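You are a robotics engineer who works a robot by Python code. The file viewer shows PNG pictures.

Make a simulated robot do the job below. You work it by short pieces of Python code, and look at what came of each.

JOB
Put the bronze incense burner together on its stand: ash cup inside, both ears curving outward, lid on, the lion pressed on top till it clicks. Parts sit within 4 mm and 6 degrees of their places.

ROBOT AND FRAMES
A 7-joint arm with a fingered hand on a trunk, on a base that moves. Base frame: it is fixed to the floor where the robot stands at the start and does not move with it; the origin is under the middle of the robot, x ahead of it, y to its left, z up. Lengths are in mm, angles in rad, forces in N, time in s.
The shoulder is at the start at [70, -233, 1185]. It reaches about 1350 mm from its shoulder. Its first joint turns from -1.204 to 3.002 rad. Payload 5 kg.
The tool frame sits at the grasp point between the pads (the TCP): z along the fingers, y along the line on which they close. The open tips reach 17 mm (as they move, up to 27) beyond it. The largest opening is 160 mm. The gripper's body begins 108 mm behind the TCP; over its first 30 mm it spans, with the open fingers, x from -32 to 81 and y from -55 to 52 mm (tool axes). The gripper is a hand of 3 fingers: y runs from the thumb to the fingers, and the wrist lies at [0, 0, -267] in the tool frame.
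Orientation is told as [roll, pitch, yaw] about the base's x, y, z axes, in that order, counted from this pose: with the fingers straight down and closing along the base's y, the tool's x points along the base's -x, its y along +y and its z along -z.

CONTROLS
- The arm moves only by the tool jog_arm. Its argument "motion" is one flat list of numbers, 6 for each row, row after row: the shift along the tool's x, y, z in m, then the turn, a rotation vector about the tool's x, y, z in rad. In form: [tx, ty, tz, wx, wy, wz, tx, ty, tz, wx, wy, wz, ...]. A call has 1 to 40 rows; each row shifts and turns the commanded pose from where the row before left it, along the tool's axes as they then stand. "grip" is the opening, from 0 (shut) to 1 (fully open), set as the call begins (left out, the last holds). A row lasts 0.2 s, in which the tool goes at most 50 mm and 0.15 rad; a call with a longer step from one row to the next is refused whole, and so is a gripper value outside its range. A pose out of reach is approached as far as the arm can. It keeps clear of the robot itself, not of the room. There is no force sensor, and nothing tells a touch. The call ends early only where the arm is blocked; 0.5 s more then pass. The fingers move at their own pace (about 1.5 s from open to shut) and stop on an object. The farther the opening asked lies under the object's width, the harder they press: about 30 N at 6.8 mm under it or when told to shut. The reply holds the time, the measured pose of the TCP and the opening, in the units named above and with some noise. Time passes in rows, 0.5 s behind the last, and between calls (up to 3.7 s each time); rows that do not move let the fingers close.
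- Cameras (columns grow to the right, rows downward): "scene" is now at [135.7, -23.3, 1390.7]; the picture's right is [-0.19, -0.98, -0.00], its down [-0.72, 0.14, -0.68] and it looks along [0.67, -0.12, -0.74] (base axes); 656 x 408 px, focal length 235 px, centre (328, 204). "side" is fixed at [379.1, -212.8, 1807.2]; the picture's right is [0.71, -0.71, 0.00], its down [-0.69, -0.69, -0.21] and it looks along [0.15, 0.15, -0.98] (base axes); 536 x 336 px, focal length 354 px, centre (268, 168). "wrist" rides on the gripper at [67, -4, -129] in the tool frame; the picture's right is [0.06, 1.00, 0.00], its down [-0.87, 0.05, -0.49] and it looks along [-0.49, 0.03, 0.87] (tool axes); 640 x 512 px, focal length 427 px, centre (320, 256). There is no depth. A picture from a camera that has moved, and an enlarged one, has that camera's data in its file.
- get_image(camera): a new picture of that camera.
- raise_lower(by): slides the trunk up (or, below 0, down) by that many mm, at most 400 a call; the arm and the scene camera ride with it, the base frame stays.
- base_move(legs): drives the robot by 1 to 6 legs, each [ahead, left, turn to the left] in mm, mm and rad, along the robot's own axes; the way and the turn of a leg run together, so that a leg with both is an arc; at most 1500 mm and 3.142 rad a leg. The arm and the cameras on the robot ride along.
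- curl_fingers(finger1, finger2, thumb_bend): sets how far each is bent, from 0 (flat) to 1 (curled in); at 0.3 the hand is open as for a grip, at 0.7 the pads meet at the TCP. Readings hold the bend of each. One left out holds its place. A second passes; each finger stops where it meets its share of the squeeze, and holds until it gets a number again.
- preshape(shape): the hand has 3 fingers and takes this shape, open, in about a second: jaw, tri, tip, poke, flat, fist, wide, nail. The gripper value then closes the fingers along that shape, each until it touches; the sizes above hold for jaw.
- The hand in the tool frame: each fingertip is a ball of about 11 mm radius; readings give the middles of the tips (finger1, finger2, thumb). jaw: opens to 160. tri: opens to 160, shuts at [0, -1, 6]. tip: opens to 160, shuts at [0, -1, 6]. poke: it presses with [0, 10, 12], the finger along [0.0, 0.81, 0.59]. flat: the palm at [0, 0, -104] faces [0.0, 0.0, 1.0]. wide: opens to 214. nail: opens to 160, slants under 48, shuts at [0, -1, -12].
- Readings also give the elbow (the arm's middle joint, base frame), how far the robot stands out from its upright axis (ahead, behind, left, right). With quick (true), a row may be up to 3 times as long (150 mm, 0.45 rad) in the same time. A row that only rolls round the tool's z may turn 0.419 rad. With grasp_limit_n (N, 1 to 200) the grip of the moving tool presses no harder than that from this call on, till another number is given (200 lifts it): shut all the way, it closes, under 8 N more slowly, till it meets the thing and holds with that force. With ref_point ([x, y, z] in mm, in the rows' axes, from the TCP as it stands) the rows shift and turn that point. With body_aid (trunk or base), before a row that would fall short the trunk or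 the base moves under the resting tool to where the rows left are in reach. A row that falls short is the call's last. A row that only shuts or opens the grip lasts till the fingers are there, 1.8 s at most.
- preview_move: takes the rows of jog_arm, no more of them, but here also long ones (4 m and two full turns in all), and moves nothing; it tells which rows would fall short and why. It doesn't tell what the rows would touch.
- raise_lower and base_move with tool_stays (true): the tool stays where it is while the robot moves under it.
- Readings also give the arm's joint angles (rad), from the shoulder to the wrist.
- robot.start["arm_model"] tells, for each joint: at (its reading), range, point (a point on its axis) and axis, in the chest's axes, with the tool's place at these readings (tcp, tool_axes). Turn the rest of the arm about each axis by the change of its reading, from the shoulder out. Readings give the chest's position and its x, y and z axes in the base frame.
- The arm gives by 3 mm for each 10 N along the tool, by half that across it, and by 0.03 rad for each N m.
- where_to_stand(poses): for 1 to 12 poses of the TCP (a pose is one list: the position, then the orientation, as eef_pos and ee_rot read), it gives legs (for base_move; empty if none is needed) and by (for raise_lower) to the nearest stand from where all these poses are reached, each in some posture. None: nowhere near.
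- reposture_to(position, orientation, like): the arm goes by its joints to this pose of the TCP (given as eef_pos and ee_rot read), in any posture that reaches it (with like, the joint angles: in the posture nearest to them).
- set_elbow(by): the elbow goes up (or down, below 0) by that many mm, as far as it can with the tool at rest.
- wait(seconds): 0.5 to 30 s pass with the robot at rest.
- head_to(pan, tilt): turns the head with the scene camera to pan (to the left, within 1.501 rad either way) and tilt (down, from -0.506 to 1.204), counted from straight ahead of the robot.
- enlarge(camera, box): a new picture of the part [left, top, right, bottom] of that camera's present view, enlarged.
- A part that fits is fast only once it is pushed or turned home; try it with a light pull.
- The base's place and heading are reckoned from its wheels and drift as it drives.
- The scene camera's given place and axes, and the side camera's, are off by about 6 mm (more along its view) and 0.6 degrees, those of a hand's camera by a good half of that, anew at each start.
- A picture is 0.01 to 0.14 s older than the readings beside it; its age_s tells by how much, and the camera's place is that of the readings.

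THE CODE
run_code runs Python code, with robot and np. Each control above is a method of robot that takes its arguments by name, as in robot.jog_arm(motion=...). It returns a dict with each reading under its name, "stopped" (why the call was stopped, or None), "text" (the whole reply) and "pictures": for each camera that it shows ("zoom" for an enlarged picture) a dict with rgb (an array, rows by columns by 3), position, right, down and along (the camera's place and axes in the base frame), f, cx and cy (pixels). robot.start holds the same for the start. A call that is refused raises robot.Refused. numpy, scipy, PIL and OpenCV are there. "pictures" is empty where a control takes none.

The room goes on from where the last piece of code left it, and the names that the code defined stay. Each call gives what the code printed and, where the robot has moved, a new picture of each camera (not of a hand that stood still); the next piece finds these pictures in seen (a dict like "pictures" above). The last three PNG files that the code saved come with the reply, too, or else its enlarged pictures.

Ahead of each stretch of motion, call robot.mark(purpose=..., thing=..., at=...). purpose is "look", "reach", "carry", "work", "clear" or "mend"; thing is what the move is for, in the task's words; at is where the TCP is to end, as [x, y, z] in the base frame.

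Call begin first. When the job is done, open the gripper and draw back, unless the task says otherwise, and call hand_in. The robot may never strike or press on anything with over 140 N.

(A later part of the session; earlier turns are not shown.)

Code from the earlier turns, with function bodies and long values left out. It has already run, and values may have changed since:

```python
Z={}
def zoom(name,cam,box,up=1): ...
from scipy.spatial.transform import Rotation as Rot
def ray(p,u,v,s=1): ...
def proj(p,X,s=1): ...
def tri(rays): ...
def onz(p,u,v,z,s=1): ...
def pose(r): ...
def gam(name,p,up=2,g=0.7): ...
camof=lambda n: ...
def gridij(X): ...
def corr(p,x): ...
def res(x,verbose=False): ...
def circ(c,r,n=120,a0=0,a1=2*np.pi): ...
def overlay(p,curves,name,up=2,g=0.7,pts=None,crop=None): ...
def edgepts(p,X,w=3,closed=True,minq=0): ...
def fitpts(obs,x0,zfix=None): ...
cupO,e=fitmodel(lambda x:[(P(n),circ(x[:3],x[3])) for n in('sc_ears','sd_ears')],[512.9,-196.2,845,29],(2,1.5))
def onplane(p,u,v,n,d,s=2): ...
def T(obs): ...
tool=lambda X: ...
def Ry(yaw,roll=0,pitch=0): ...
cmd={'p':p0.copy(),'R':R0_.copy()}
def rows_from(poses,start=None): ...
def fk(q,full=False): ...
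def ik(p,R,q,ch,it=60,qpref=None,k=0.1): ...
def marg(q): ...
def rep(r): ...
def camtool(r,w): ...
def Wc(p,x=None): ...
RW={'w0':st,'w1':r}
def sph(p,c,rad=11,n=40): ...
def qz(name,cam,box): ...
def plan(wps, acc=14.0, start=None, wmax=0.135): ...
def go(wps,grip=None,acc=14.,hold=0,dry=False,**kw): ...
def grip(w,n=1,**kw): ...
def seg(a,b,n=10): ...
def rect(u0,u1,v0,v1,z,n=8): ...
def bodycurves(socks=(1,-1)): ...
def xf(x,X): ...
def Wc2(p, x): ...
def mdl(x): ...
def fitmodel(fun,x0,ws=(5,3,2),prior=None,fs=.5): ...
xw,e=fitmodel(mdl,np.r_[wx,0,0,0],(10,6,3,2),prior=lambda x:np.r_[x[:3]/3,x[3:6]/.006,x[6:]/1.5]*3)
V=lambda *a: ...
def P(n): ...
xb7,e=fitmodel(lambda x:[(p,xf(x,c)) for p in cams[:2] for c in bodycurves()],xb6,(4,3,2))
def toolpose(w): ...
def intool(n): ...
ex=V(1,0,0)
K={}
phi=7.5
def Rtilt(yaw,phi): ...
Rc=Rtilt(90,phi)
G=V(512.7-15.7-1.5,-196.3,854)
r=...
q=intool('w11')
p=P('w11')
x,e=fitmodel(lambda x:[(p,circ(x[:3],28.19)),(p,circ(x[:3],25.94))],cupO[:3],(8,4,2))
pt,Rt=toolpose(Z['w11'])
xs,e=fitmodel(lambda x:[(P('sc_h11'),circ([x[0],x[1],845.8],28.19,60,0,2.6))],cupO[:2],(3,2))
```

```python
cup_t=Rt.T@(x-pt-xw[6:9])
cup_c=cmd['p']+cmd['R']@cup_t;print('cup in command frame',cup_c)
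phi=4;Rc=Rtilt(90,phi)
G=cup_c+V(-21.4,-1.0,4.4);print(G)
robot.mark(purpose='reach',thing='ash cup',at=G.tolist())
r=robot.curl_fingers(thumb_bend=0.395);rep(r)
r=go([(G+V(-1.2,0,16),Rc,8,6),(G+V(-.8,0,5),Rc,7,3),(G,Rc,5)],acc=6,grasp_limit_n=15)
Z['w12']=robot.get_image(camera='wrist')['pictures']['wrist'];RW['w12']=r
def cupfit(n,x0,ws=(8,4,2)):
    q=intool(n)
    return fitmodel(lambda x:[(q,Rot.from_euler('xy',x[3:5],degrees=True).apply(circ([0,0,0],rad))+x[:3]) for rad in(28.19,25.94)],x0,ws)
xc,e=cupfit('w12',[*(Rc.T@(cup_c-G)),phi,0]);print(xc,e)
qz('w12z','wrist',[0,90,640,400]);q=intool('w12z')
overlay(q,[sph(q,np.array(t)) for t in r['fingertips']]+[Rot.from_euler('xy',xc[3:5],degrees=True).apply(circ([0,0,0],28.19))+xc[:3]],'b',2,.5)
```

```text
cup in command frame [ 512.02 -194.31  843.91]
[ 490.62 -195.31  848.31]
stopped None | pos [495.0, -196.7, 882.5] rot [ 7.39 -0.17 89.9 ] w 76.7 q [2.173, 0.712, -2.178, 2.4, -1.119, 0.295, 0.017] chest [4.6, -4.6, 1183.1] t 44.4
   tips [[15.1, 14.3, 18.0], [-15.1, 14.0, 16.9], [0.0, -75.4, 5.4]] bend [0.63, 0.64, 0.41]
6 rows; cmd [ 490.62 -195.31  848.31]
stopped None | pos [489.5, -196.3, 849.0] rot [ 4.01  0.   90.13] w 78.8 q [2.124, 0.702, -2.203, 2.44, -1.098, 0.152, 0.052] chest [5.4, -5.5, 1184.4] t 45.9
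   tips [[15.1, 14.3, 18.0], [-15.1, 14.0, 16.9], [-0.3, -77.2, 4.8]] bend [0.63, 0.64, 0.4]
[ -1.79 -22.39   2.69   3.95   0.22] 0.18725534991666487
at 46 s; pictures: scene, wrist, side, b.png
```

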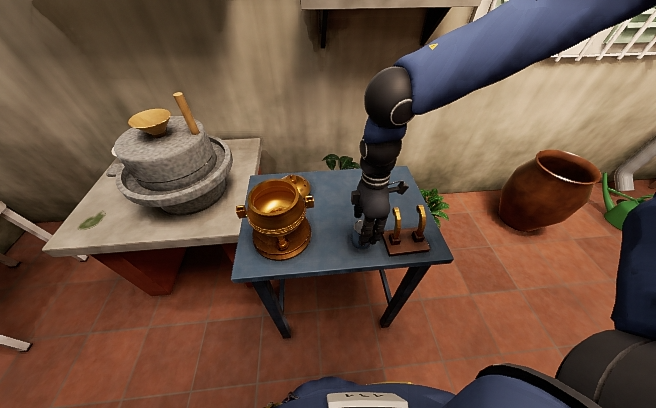

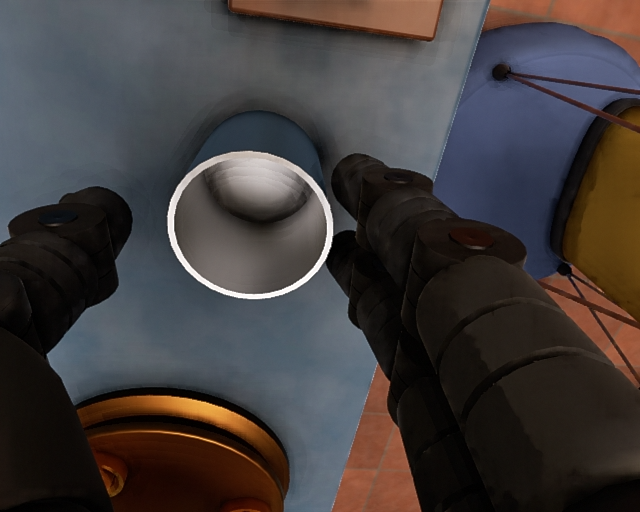

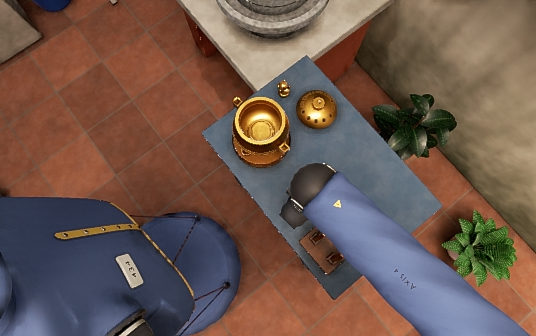

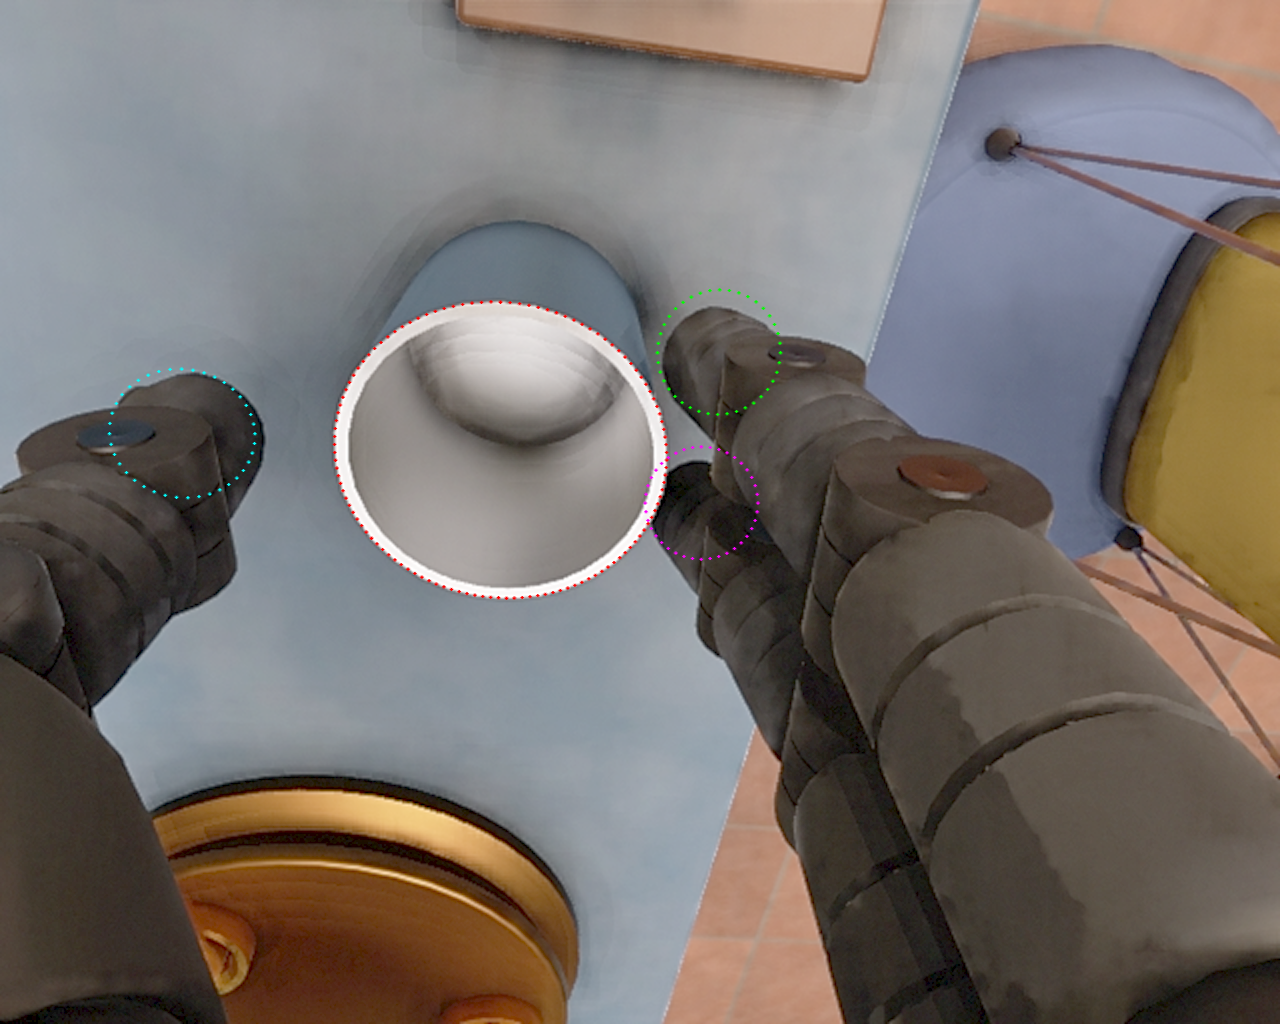

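```python
r=go([(cmd['p']+V(1.5,0.4,0),Rc,3)],acc=6)
r=robot.curl_fingers(thumb_bend=0.55);rep(r)
r=robot.wait(seconds=0.5);rep(r)
Z['w13']=robot.get_image(camera='wrist')['pictures']['wrist'];RW['w13']=r
xc,e=cupfit('w13',xc);print(xc,e)
qz('w13z','wrist',[0,90,640,400]);q=intool('w13z')
overlay(q,[sph(q,np.array(t)) for t in r['fingertips']]+[Rot.from_euler('xy',xc[3:5],degrees=True).apply(circ([0,0,0],28.19))+xc[:3]],'b',2,.5)
```

```text
1 rows; cmd [ 492.12 -194.91  848.31]
stopped None | pos [491.8, -194.8, 849.3] rot [ 4.01  0.   90.13] w 78.8 q [2.122, 0.7, -2.203, 2.436, -1.098, 0.152, 0.052] chest [5.3, -5.5, 1184.4] t 46.4
   tips [[15.1, 14.3, 18.0], [-15.1, 14.0, 16.9], [-0.3, -77.2, 4.8]] bend [0.63, 0.64, 0.4]
stopped None | pos [492.2, -195.1, 850.4] rot [ 4.01  0.   90.13] w 57.2 q [2.124, 0.7, -2.201, 2.436, -1.098, 0.154, 0.052] chest [5.2, -5.5, 1184.4] t 47.7
   tips [[14.7, 21.1, 19.1], [-14.9, 20.5, 19.4], [-0.2, -48.6, 8.0]] bend [0.6, 0.6, 0.45]
stopped None | pos [492.1, -195.2, 850.1] rot [ 4.01  0.   90.13] w 56.8 q [2.124, 0.7, -2.201, 2.436, -1.098, 0.154, 0.052] chest [5.2, -5.5, 1184.4] t 48.2
   tips [[14.9, 20.1, 18.9], [-15.2, 18.7, 18.3], [-0.2, -48.6, 8.0]] bend [0.6, 0.61, 0.55]
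[ -1.77 -21.3    2.47  -0.09  -1.05] 0.7386946629564045
at 48 s; pictures: scene, wrist, side, b.png
```

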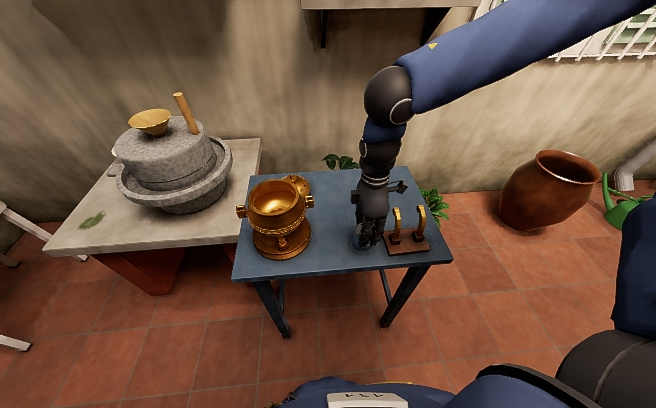

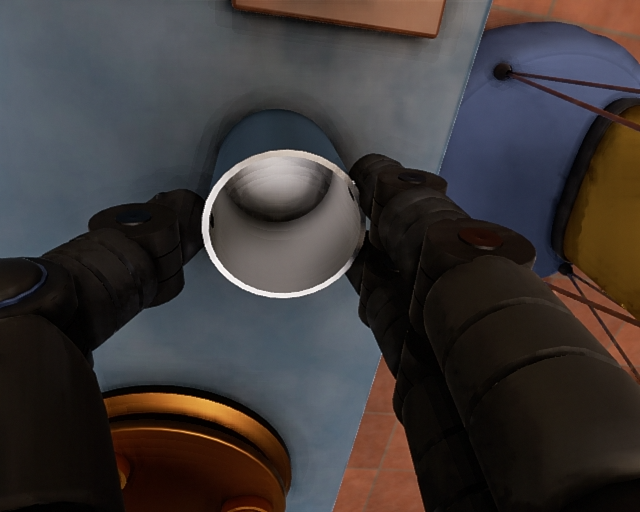

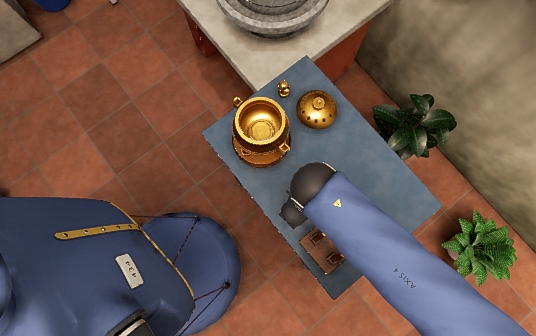

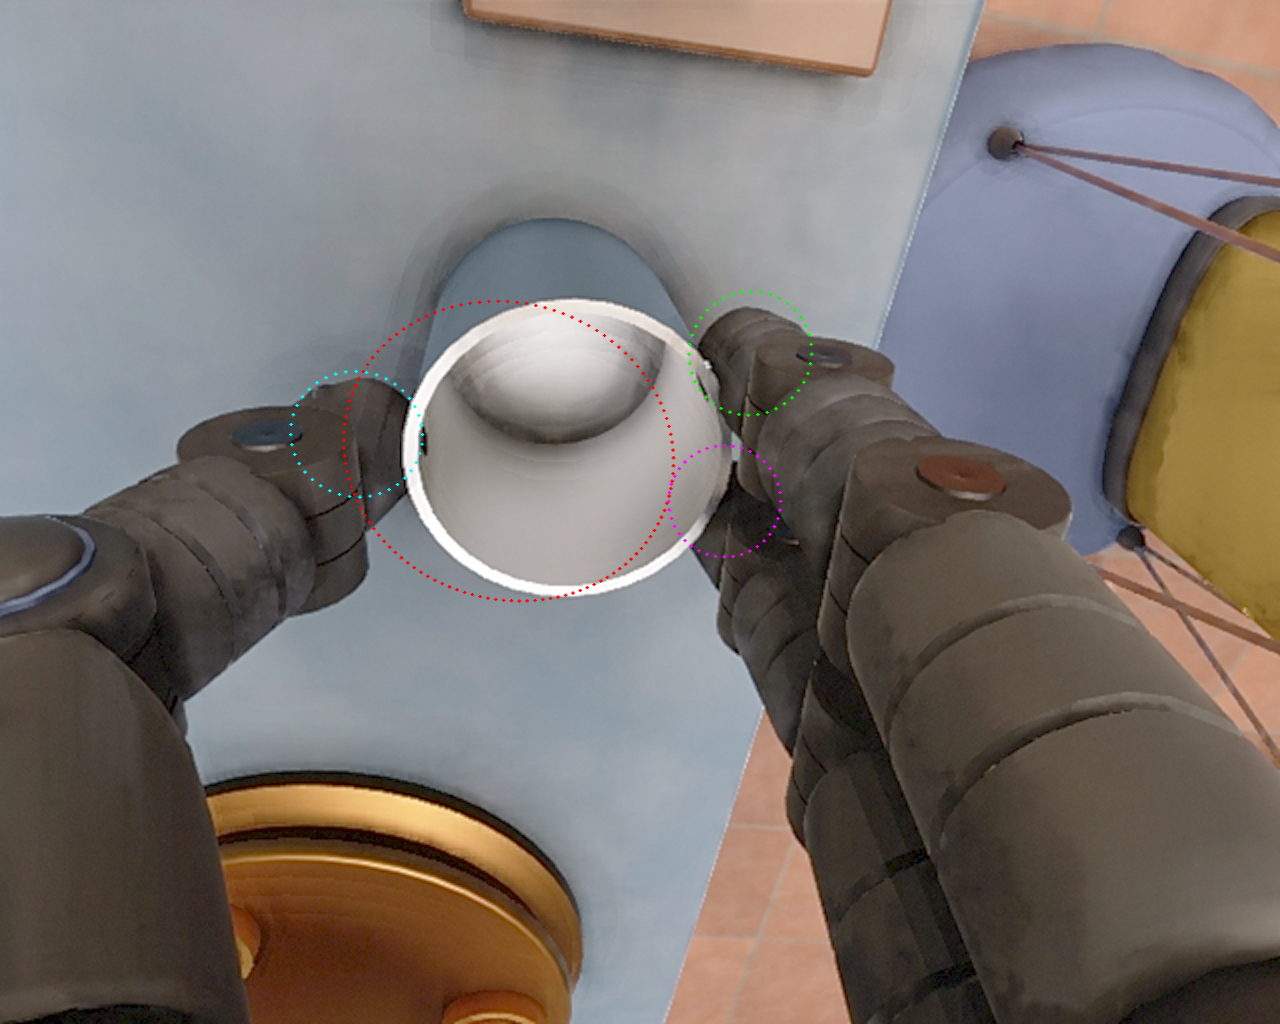

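```python
def cupm(x,full=True):
    Rm=Rot.from_euler('xy',x[3:5],degrees=True)
    cs=[circ([0,0,0],28.19),circ([0,0,0],25.94)]
    if full: cs.append(circ([0,0,66.5],28.19,40,-.8,.8))
    return [Rm.apply(c)+x[:3] for c in cs]
def cupfit(n,x0,ws=(6,4,2)):
    q=intool(n);return fitmodel(lambda x:[(q,c) for c in cupm(x)],x0,ws)
print(cupfit('w12',[-1.8,-22.4,2.7,4,0]))
xc,e=cupfit('w13',[-1.8,-11.5,2.7,6,0]);print(xc,e)
q=intool('w13z');overlay(q,cupm(xc),'b',2,.5)
for nm,(u,v),xx in [('fm',(961,476),25),('fd',(824,357),23.7),('tm',(10,555),15.5),('td',(267,433),12)]:
    K[nm]=onplane(q,u,v,ex,xx,2);print(nm,K[nm])
Rm=Rot.from_euler('xy',xc[3:5],degrees=True).as_matrix()
for nm,X in [('fm',V(15,*K['fm'][1:])),('fd',V(15,*K['fd'][1:])),('ft',V(15,18.8,18.6)),('tm',V(0,*K['tm'][1:])),('td',V(0,*K['td'][1:])),('tt',V(0,-48.6,8))]:
    Y=Rm.T@(X-xc[:3]);print(nm,Y,round(np.hypot(Y[0],Y[1]),1))
```

```text
(array([ -1.86, -22.42,   2.89,   3.9 ,  -0.15]), np.float64(0.19080259120688958))
[ -0.77 -10.58   3.01   7.15  -0.13] 0.15531691884569407
fm [ 25.    33.79 -48.36]
fd [23.7  27.15 -7.1 ]
tm [ 15.5  -62.49 -58.1 ]
td [ 12.   -52.42 -19.27]
fm [ 15.66  37.62 -56.52] 40.8
fd [ 15.75  36.17 -14.76] 39.5
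ft [15.81 31.08 11.78] 34.9
tm [  0.64 -59.12 -54.17] 59.1
td [  0.72 -44.3  -16.9 ] 44.3
tt [  0.78 -37.11   9.69] 37.1
at 48 s; pictures: b.png
```

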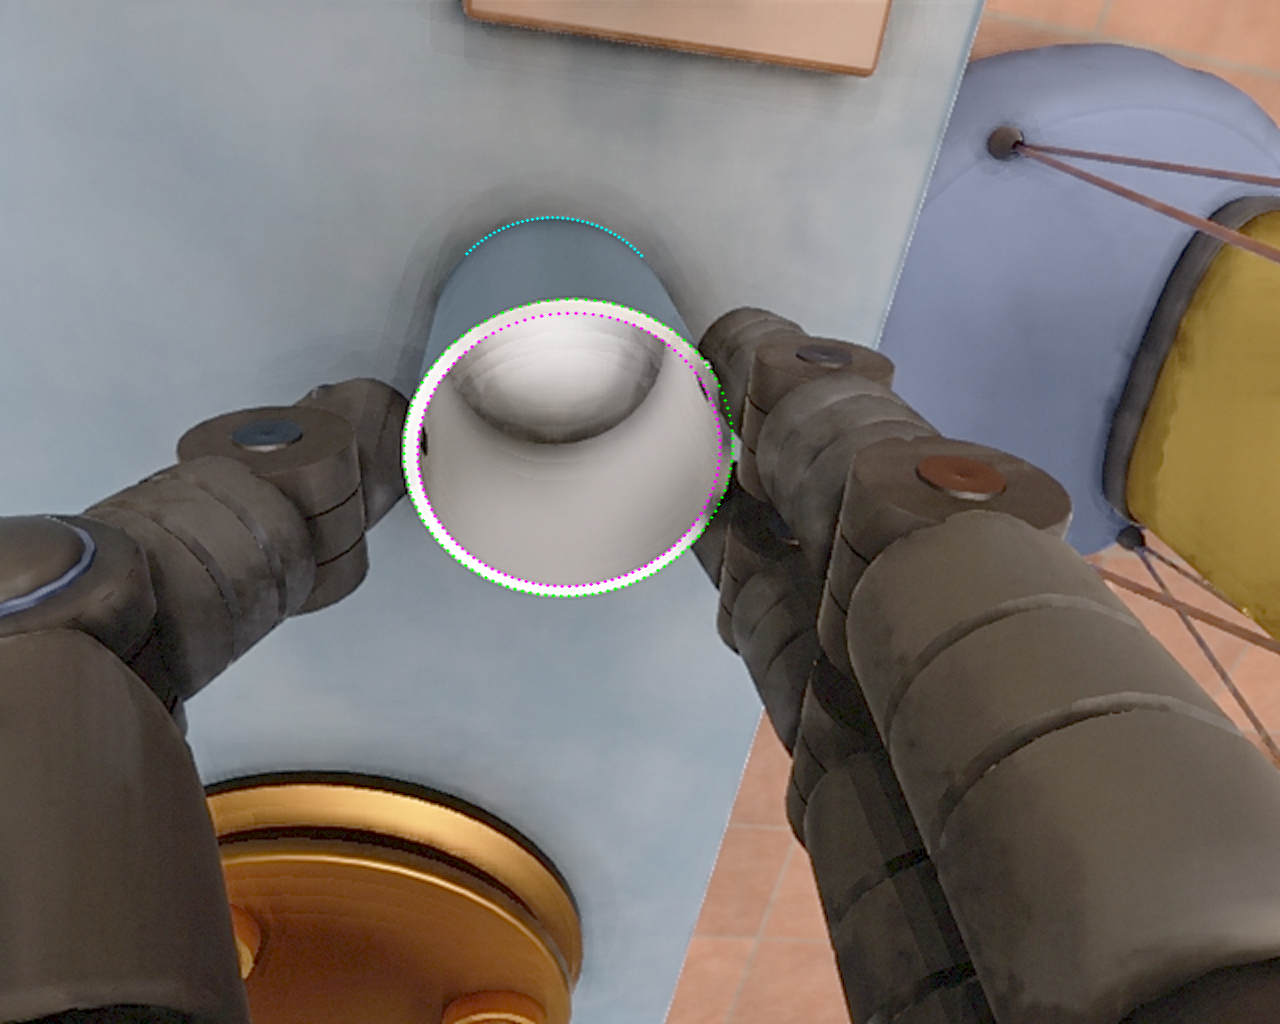

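```python
BC=xb7[:3].copy()
Rc=Rtilt(90,5.5)
bot_t=xc[:3]+Rm@V(0,0,66.5)
FLOOR=BC[2]-91.2
def tcp_for(bottom,R): return bottom-R@bot_t
H=tcp_for(V(BC[0],BC[1],FLOOR+50),Rc);print(H,bot_t)
robot.mark(purpose='carry',thing='ash cup',at=tcp_for(V(BC[0],BC[1],FLOOR+4),Rc).tolist())
r=go([(cmd['p']+V(2,3,90),Rc,25,40),(V(530,-90,1048),Rc,40,60),(V(H[0],H[1],1052),Rc,35,18),(H,Rc,18)],acc=10)
Z['w14']=robot.get_image(camera='wrist')['pictures']['wrist'];RW['w14']=r
```

```text
[568.65  32.39 981.37] [ -0.92 -18.85  68.99]
18 rows; cmd [568.65  32.39 981.37]
stopped None | pos [569.4, 31.1, 979.9] rot [ 5.61 -0.06 89.95] w 57.1 q [2.21, 0.304, -1.976, 2.103, -1.068, 0.515, 0.218] chest [4.7, -1.9, 1183.5] t 52.7
   tips [[14.9, 20.1, 18.9], [-15.2, 18.7, 18.3], [-0.2, -48.6, 8.0]] bend [0.6, 0.61, 0.46]
at 53 s; pictures: scene, wrist, side
```

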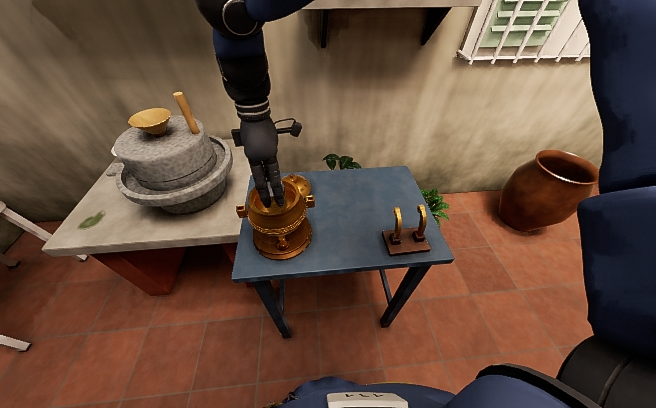

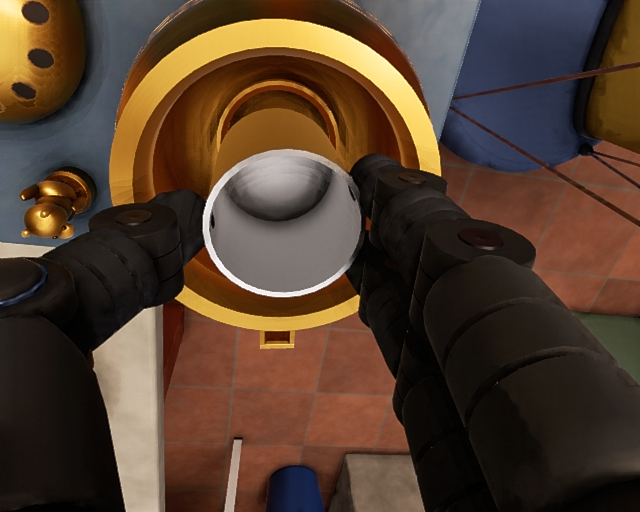

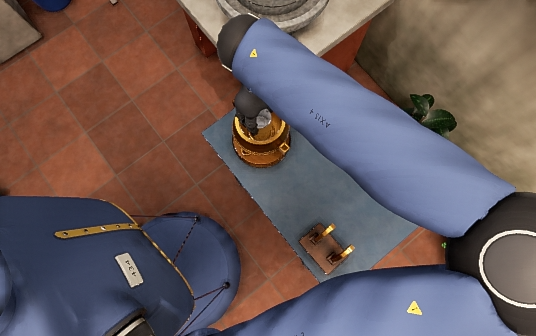

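```python
qz('w14z','wrist',[80,0,520,352])
xc,e=cupfit('w14z',xc,(4,3,2));print('cup',xc,e)
q=intool('w14z');pt,Rt=cmd['p'],cmd['R']
def totool(X,p=None,R=None):
    p=cmd['p'] if p is None else p;R=cmd['R'] if R is None else R
    return (X-p)@R
seat=[circ([0,0,838.2-922],34.5,50,np.radians(110),np.radians(250)),circ([0,0,838.2-922],32.4,50,np.radians(110),np.radians(250))]
rimarcs=[circ([0,0,0],rad,60,a0,a1) for rad in(64.3,56.15) for a0,a1 in[(np.radians(100),np.radians(260)),(-.6,.6)]]
xbb,e=fitmodel(lambda x:[(q,totool(xf(x,c))) for c in rimarcs+seat+bodycurves((1,))[3:6]],xb7,(10,6,3,2));print('body in cmd frame',xbb,e,xb7)
overlay(q,cupm(xc)+[totool(xf(xbb,c)) for c in rimarcs+seat],'b',2,.5)
Rm=Rot.from_euler('xy',xc[3:5],degrees=True).as_matrix();bot_t=xc[:3]+Rm@V(0,0,66.5)
bot=cmd['p']+cmd['R']@bot_t;seatc=xf(xbb,V(0,0,-91.2));print('bottom',bot,'seat',seatc,'top',cmd['p']+cmd['R']@xc[:3])
qz('sc_b14','scene',[225,150,330,235]);gam('a',Z['sc_b14'],2,.6)
```

```text
cup [ -0.57 -10.42   3.2    7.62  -0.02] 0.20743421183450508
body in cmd frame [579.89  33.83 952.26  88.2   -0.45   0.13] 0.19430781655274773 [580.8   33.31 952.09  89.96   0.04  -0.07]
bottom [581.17  32.99 910.73] seat [579.69  33.11 861.06] top [578.71  32.96 977.18]
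at 53 s; pictures: b.png, a.png
```

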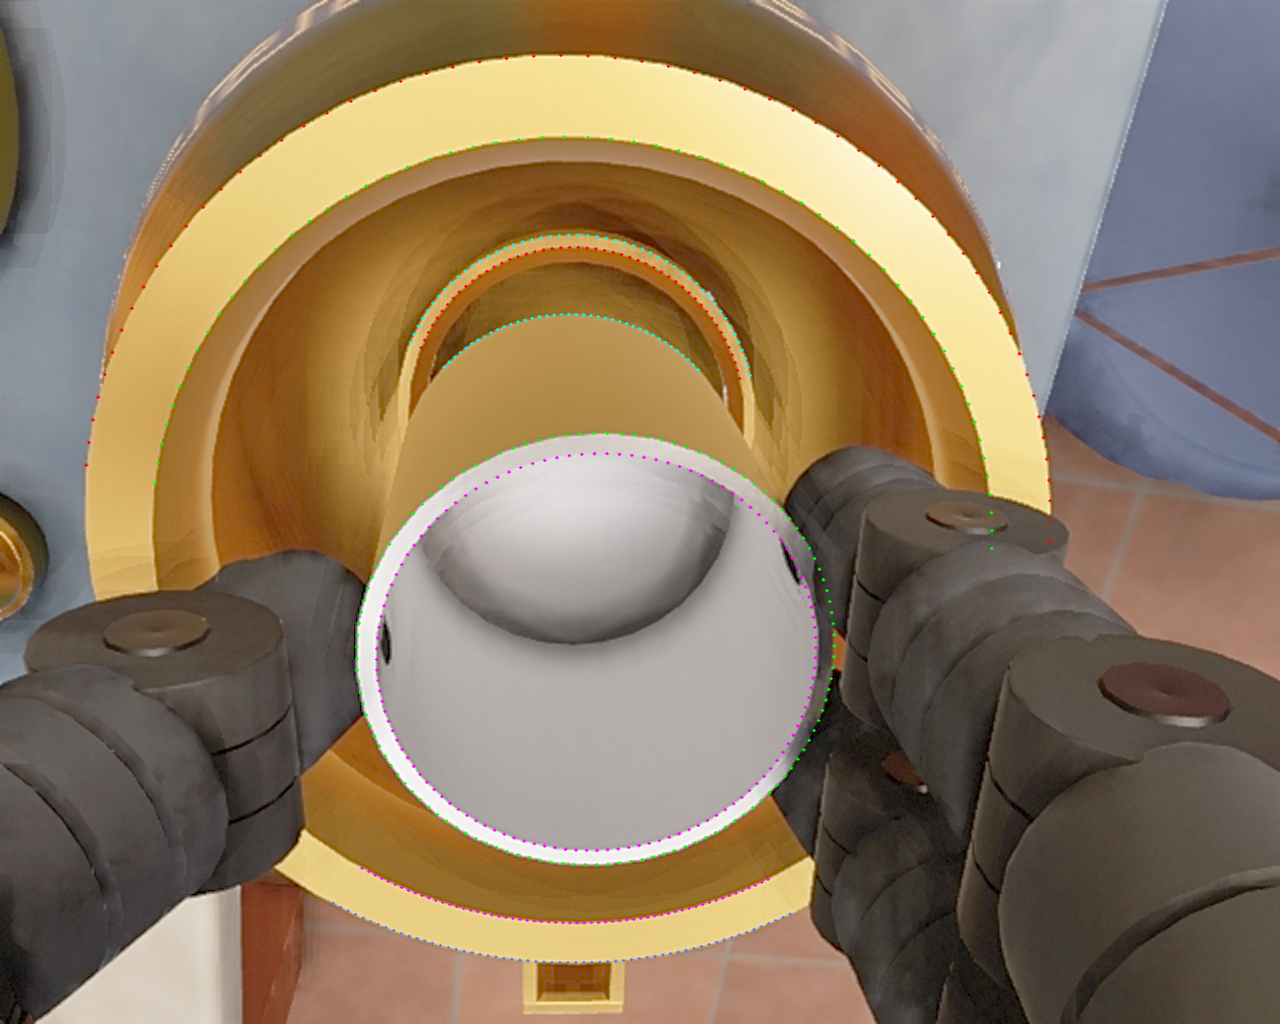

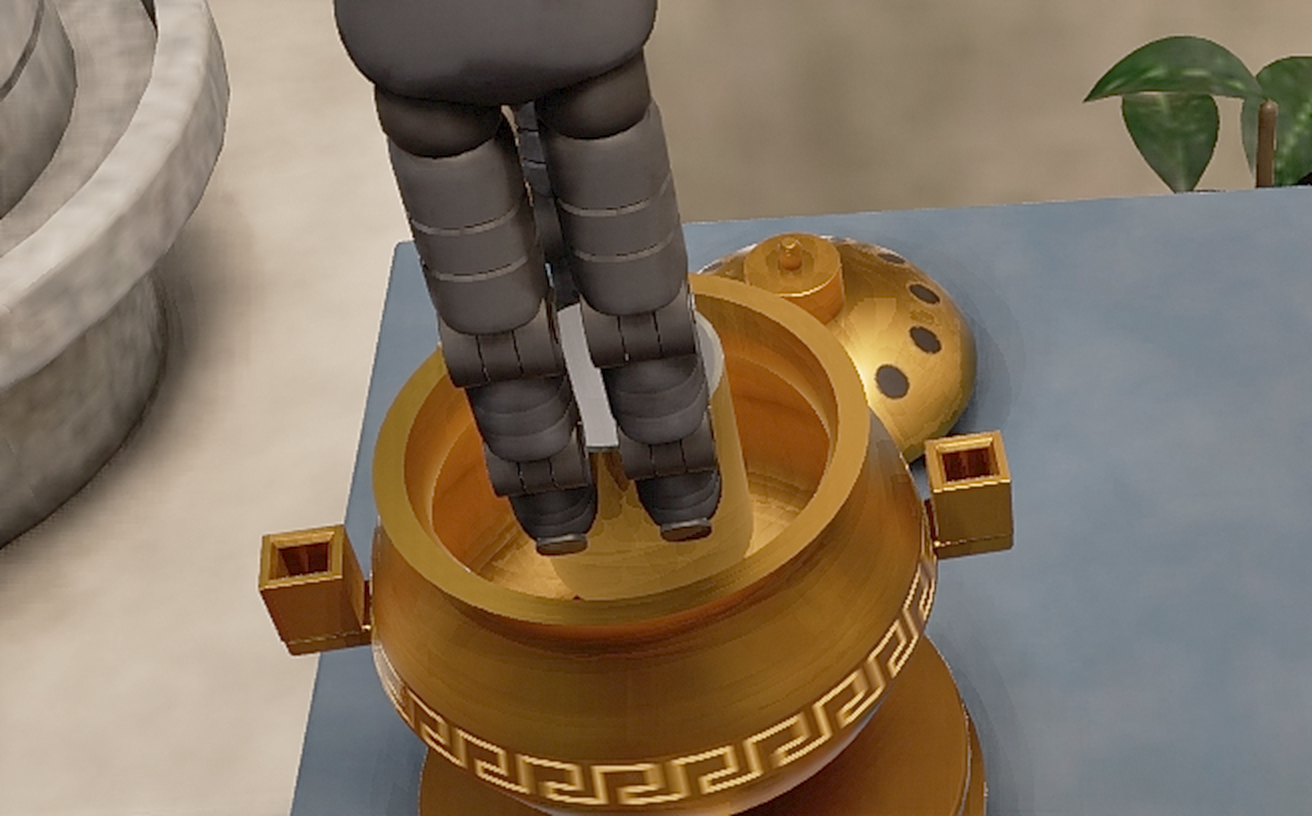

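```python
Rc=Rtilt(90,5.9)
S=V(579.7,33.4,861.06)
r=go([(tcp_for(S+[0,0,36],Rc),Rc,9,8),(tcp_for(S+[0,0,12],Rc),Rc,10,0),(tcp_for(S+[0,0,4],Rc),Rc,4)],acc=5)
Z['w15']=robot.get_image(camera='wrist')['pictures']['wrist'];RW['w15']=r
def cupcheck(n):
    global xc,xbb,bot_t
    qz(n,'wrist',[40,0,560,416]);q=intool(n)
    xc,e=fitmodel(lambda x:[(q,c) for c in cupm(x)],xc,(8,4,2));print('cup',xc,e)
    xbb,e=fitmodel(lambda x:[(q,totool(xf(x,c))) for c in rimarcs+seat],xbb,(8,5,3,2),prior=lambda x:[x[3]-90]);print('body in cmd frame',xbb,e)
    overlay(q,cupm(xc)+[totool(xf(xbb,c)) for c in rimarcs+seat],'b',2,.5)
    Rm=Rot.from_euler('xy',xc[3:5],degrees=True).as_matrix();bot_t=xc[:3]+Rm@V(0,0,66.5)
    print('bottom',cmd['p']+cmd['R']@bot_t,'seat',xf(xbb,V(0,0,-91.2)),'top',cmd['p']+cmd['R']@xc[:3])
cupcheck('w15z')
qz('sc_b15','scene',[225,160,330,245]);gam('a',Z['sc_b15'],2,.6)
```

```text
8 rows; cmd [567.67  32.8  935.79]
stopped None | pos [568.4, 33.9, 940.6] rot [ 4.87 -0.34 90.07] w 56.1 q [2.155, 0.29, -2.004, 2.117, -1.045, 0.431, 0.23] chest [3.8, -2.9, 1185.4] t 54.8
   tips [[14.9, 20.1, 18.9], [-15.7, 18.8, 18.7], [-0.6, -48.1, 7.6]] bend [0.6, 0.61, 0.46]
cup [-0.44 -9.91  3.22  8.34  0.2 ] 0.19259643691677847
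body in cmd frame [581.21  33.65 953.42  90.02   0.23   1.35] 0.6645681235316963
bottom [580.03  33.01 865.13] seat [579.06  34.01 862.24] top [577.2   33.24 931.57]
at 55 s; pictures: scene, wrist, side, b.png, a.png
```

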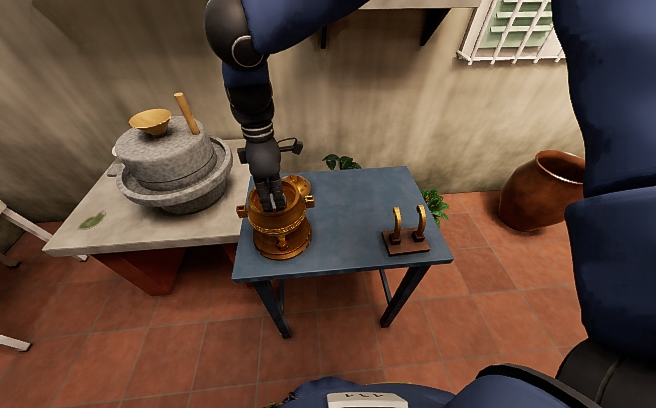

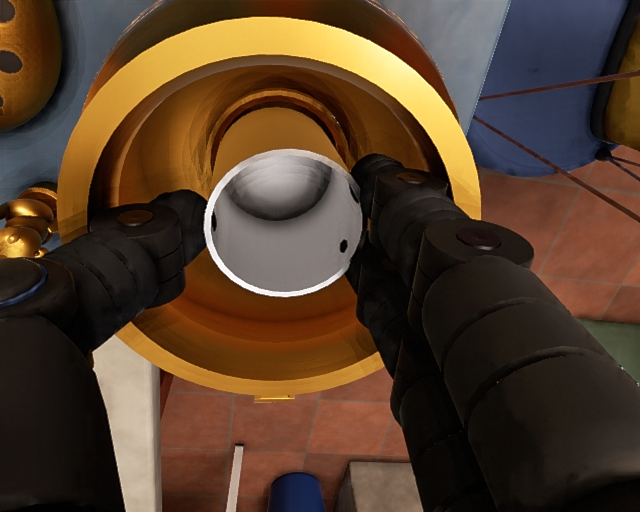

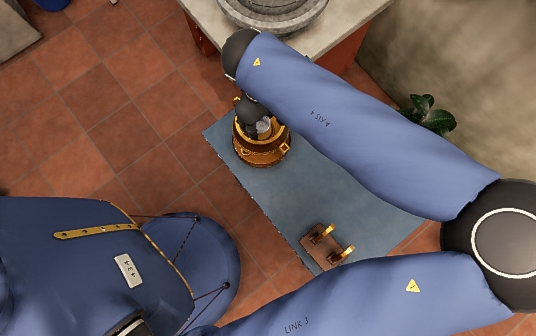

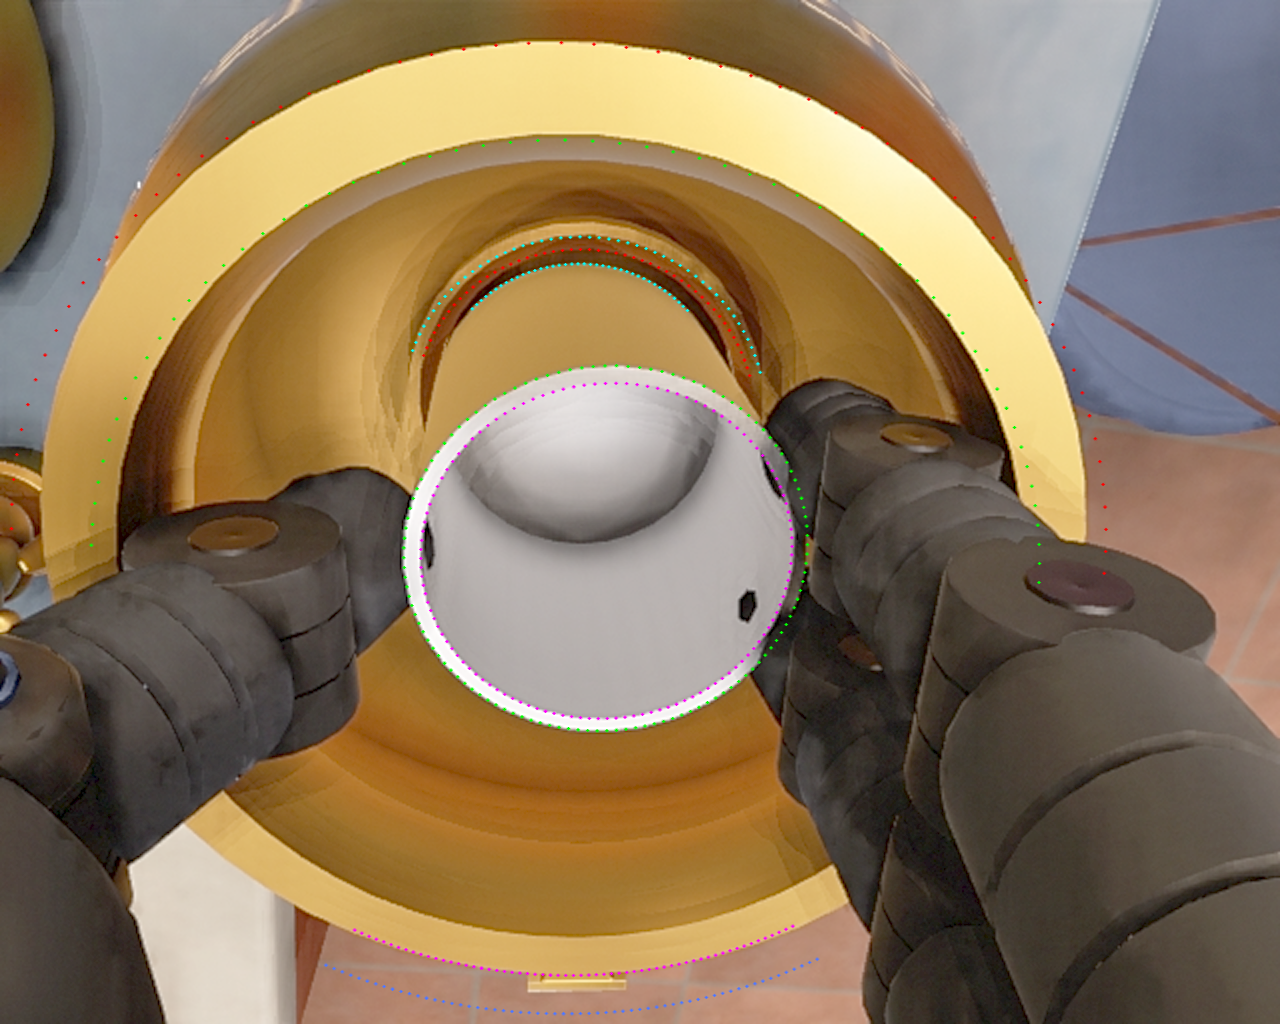

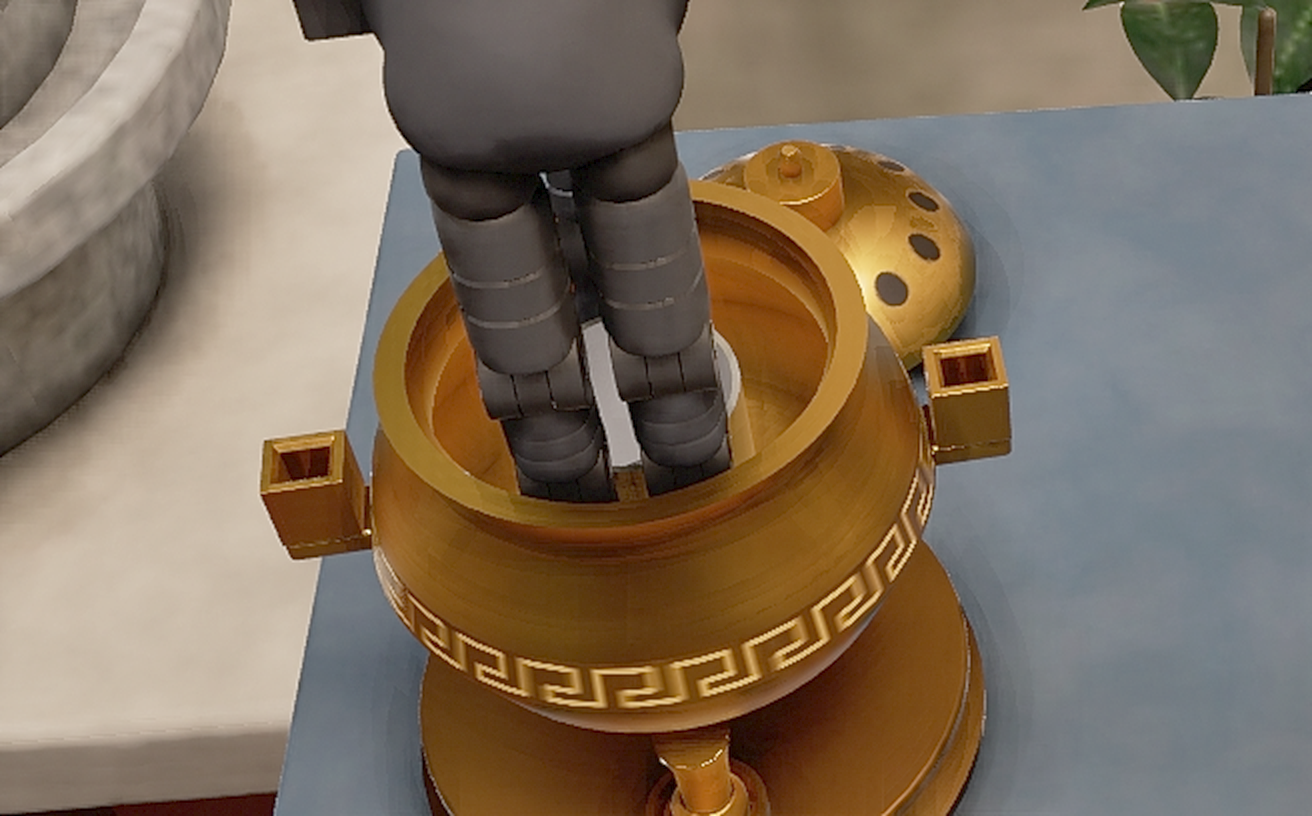

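```python
q=intool('w15z')
xbb,e=fitmodel(lambda x:[(q,totool(xf(x,c))) for c in rimarcs+seat],[580,33.5,947,90,0,1.1],(14,8,5,3,2),prior=lambda x:[x[3]-90]);print('body in cmd frame',xbb,e)
overlay(q,cupm(xc)+[totool(xf(xbb,c)) for c in rimarcs+seat],'b',2,.5)
Rb=Rot.from_euler('zxy',xbb[3:6],degrees=True).as_matrix()
tob=lambda Xt:Rb.T@(cmd['p']+cmd['R']@Xt-xbb[:3])
print('cup bottom',tob(bot_t),'top',tob(xc[:3]))
for nm,(u,v),xx,x0 in [('fm',(1080,586),25,15),('fd',(916,437),23.7,15),('td',(233,535),12,0),('tm',(-95,690),15.5,0)]:
    X=onplane(q,u,v,ex,xx,2);X[0]=x0;Y=tob(X);print(nm,X,Y,np.hypot(*Y[:2]))
qz('sc_b15','scene',[210,172,345,266]);qz('sd_b15','side',[205,85,325,170])
cams=[P('sc_b15'),P('sd_b15')]
x,e=fitmodel(lambda x:[(p,xf(x,c)) for p in cams[:2] for c in bodycurves()],xb7,(4,3,2));print('fixed',x,e)
gam('a',Z['sd_b15'],2,.5)
```

```text
body in cmd frame [580.85  33.59 946.81  90.03  -0.72   1.4 ] 0.18913682752973254
cup bottom [  0.45  -1.19 -81.68] top [ -0.15   3.27 -15.33]
fm [ 15.    33.39 -48.43] [-16.26  42.4   39.35] 45.41138215659264
fd [15.   27.38 -6.16] [-15.73  39.72  -3.26] 42.71823957811144
td [  0.   -51.92 -19.77] [ -0.86 -40.41   4.29] 40.420825719022645
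tm [  0.   -62.55 -59.14] [ -1.35 -54.09  42.69] 54.108786389819784
fixed [580.8   33.21 952.93  89.97   0.07   0.26] 0.20876700470382684
at 55 s; pictures: b.png, a.png
```

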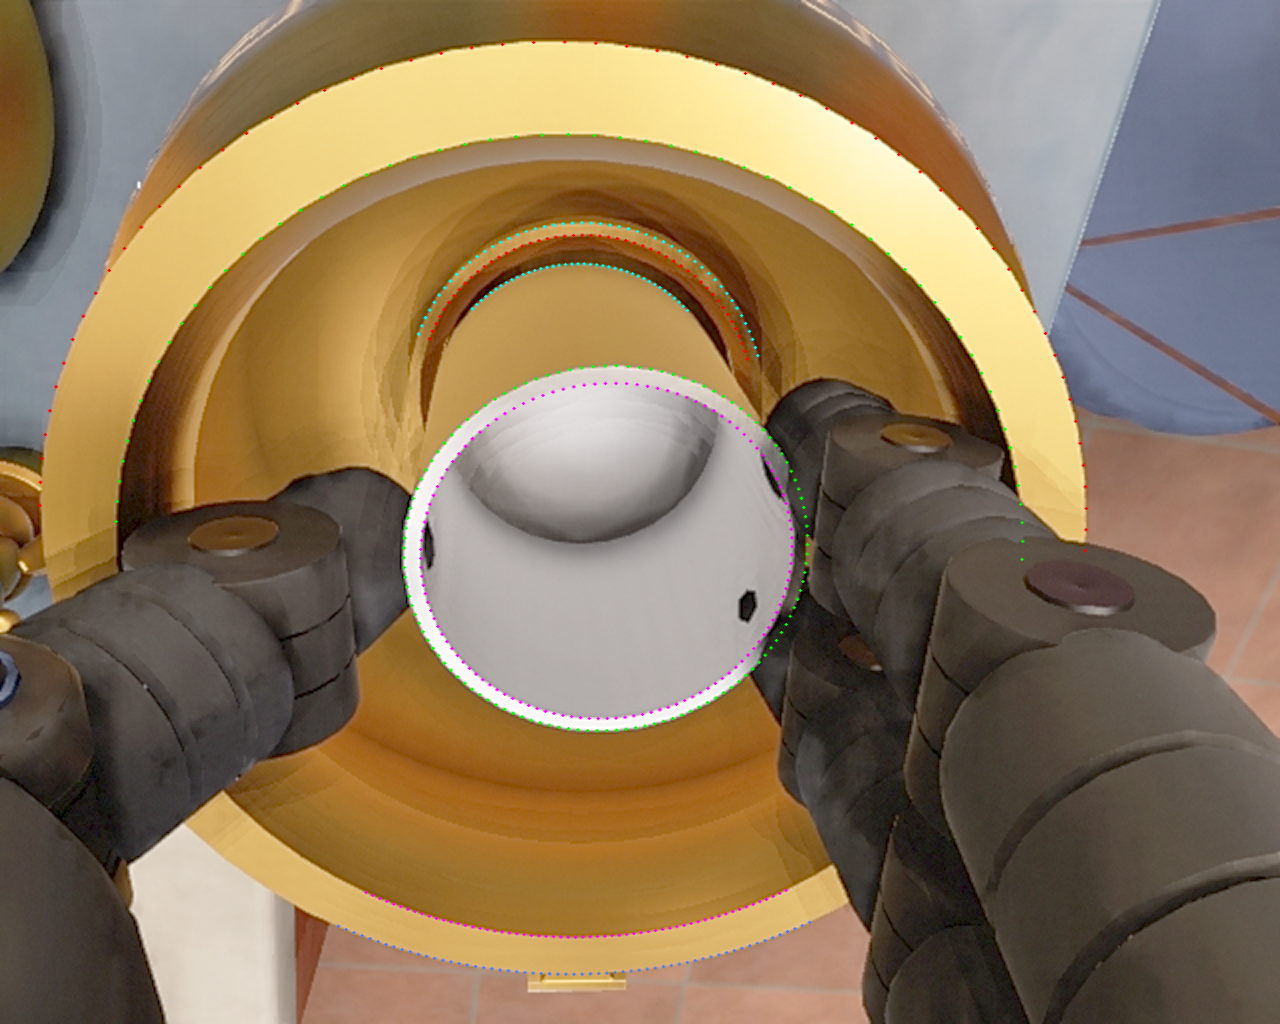

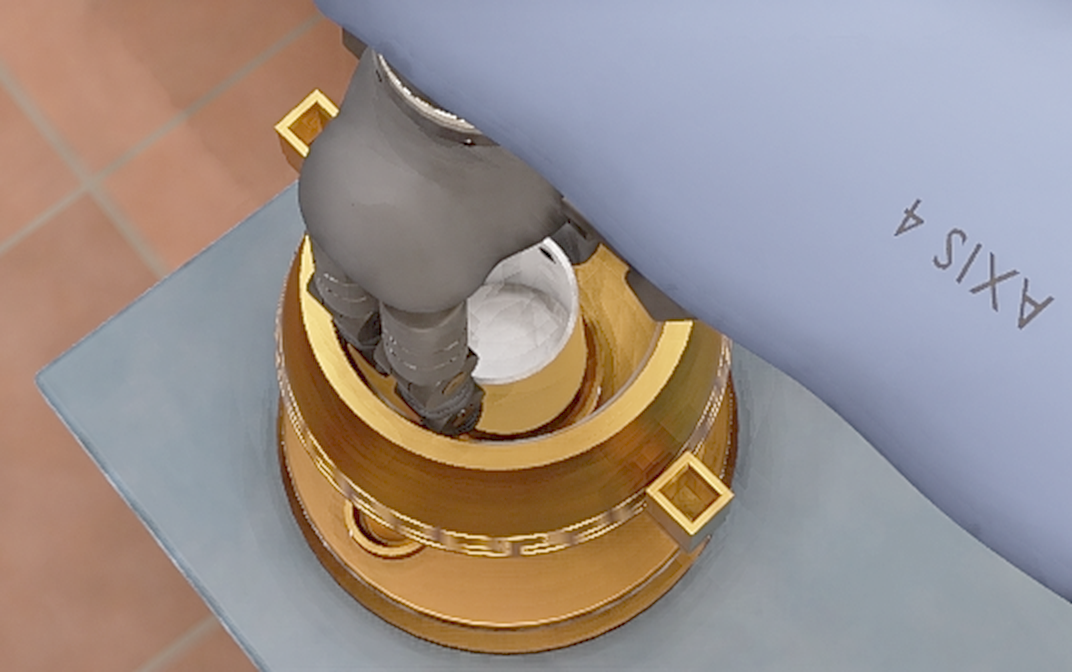

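```python
r=go([(cmd['p']+V(0,0,6),cmd['R'],4)],acc=5)
def cupcheck(n,dz=0):
    global xc,xbb,bot_t,tob
    qz(n,'wrist',[40,0,560,416]);q=intool(n)
    xc,e=fitmodel(lambda x:[(q,c) for c in cupm(x)],xc,(12,8,4,2));print('cup',xc,e)
    xbb,e=fitmodel(lambda x:[(q,totool(xf(x,c))) for c in rimarcs+seat],xbb+[0,0,dz,0,0,0],(14,8,5,3,2),prior=lambda x:[x[3]-90]);print('body in cmd frame',xbb,e)
    overlay(q,cupm(xc)+[totool(xf(xbb,c)) for c in rimarcs+seat],'b',2,.5)
    Rm=Rot.from_euler('xy',xc[3:5],degrees=True).as_matrix();bot_t=xc[:3]+Rm@V(0,0,66.5)
    Rb=Rot.from_euler('zxy',xbb[3:6],degrees=True).as_matrix()
    tob=lambda Xt:Rb.T@(cmd['p']+cmd['R']@Xt-xbb[:3])
    print('in body frame: cup bottom',tob(bot_t),'top',tob(xc[:3]))
xbb[4:]=[-.5,.2]
cupcheck('w16z',5)
```

```text
2 rows; cmd [567.67  32.8  941.79]
stopped None | pos [568.1, 32.9, 941.9] rot [ 5.5  -0.17 90.13] w 56.4 q [2.155, 0.291, -2.0, 2.114, -1.051, 0.447, 0.227] chest [3.9, -2.7, 1185.0] t 55.7
   tips [[14.9, 20.1, 18.9], [-15.7, 18.8, 18.7], [0.3, -49.0, 7.8]] bend [0.6, 0.61, 0.44]
cup [ -0.38 -10.04   3.16   8.35   0.05] 0.198818080703216
body in cmd frame [581.41  33.86 951.3   89.99  -0.55   0.75] 0.17910841510134817
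in body frame: cup bottom [  0.03   0.19 -80.14] top [ -0.55   3.9  -13.75]
at 56 s; pictures: scene, wrist, side, b.png
```

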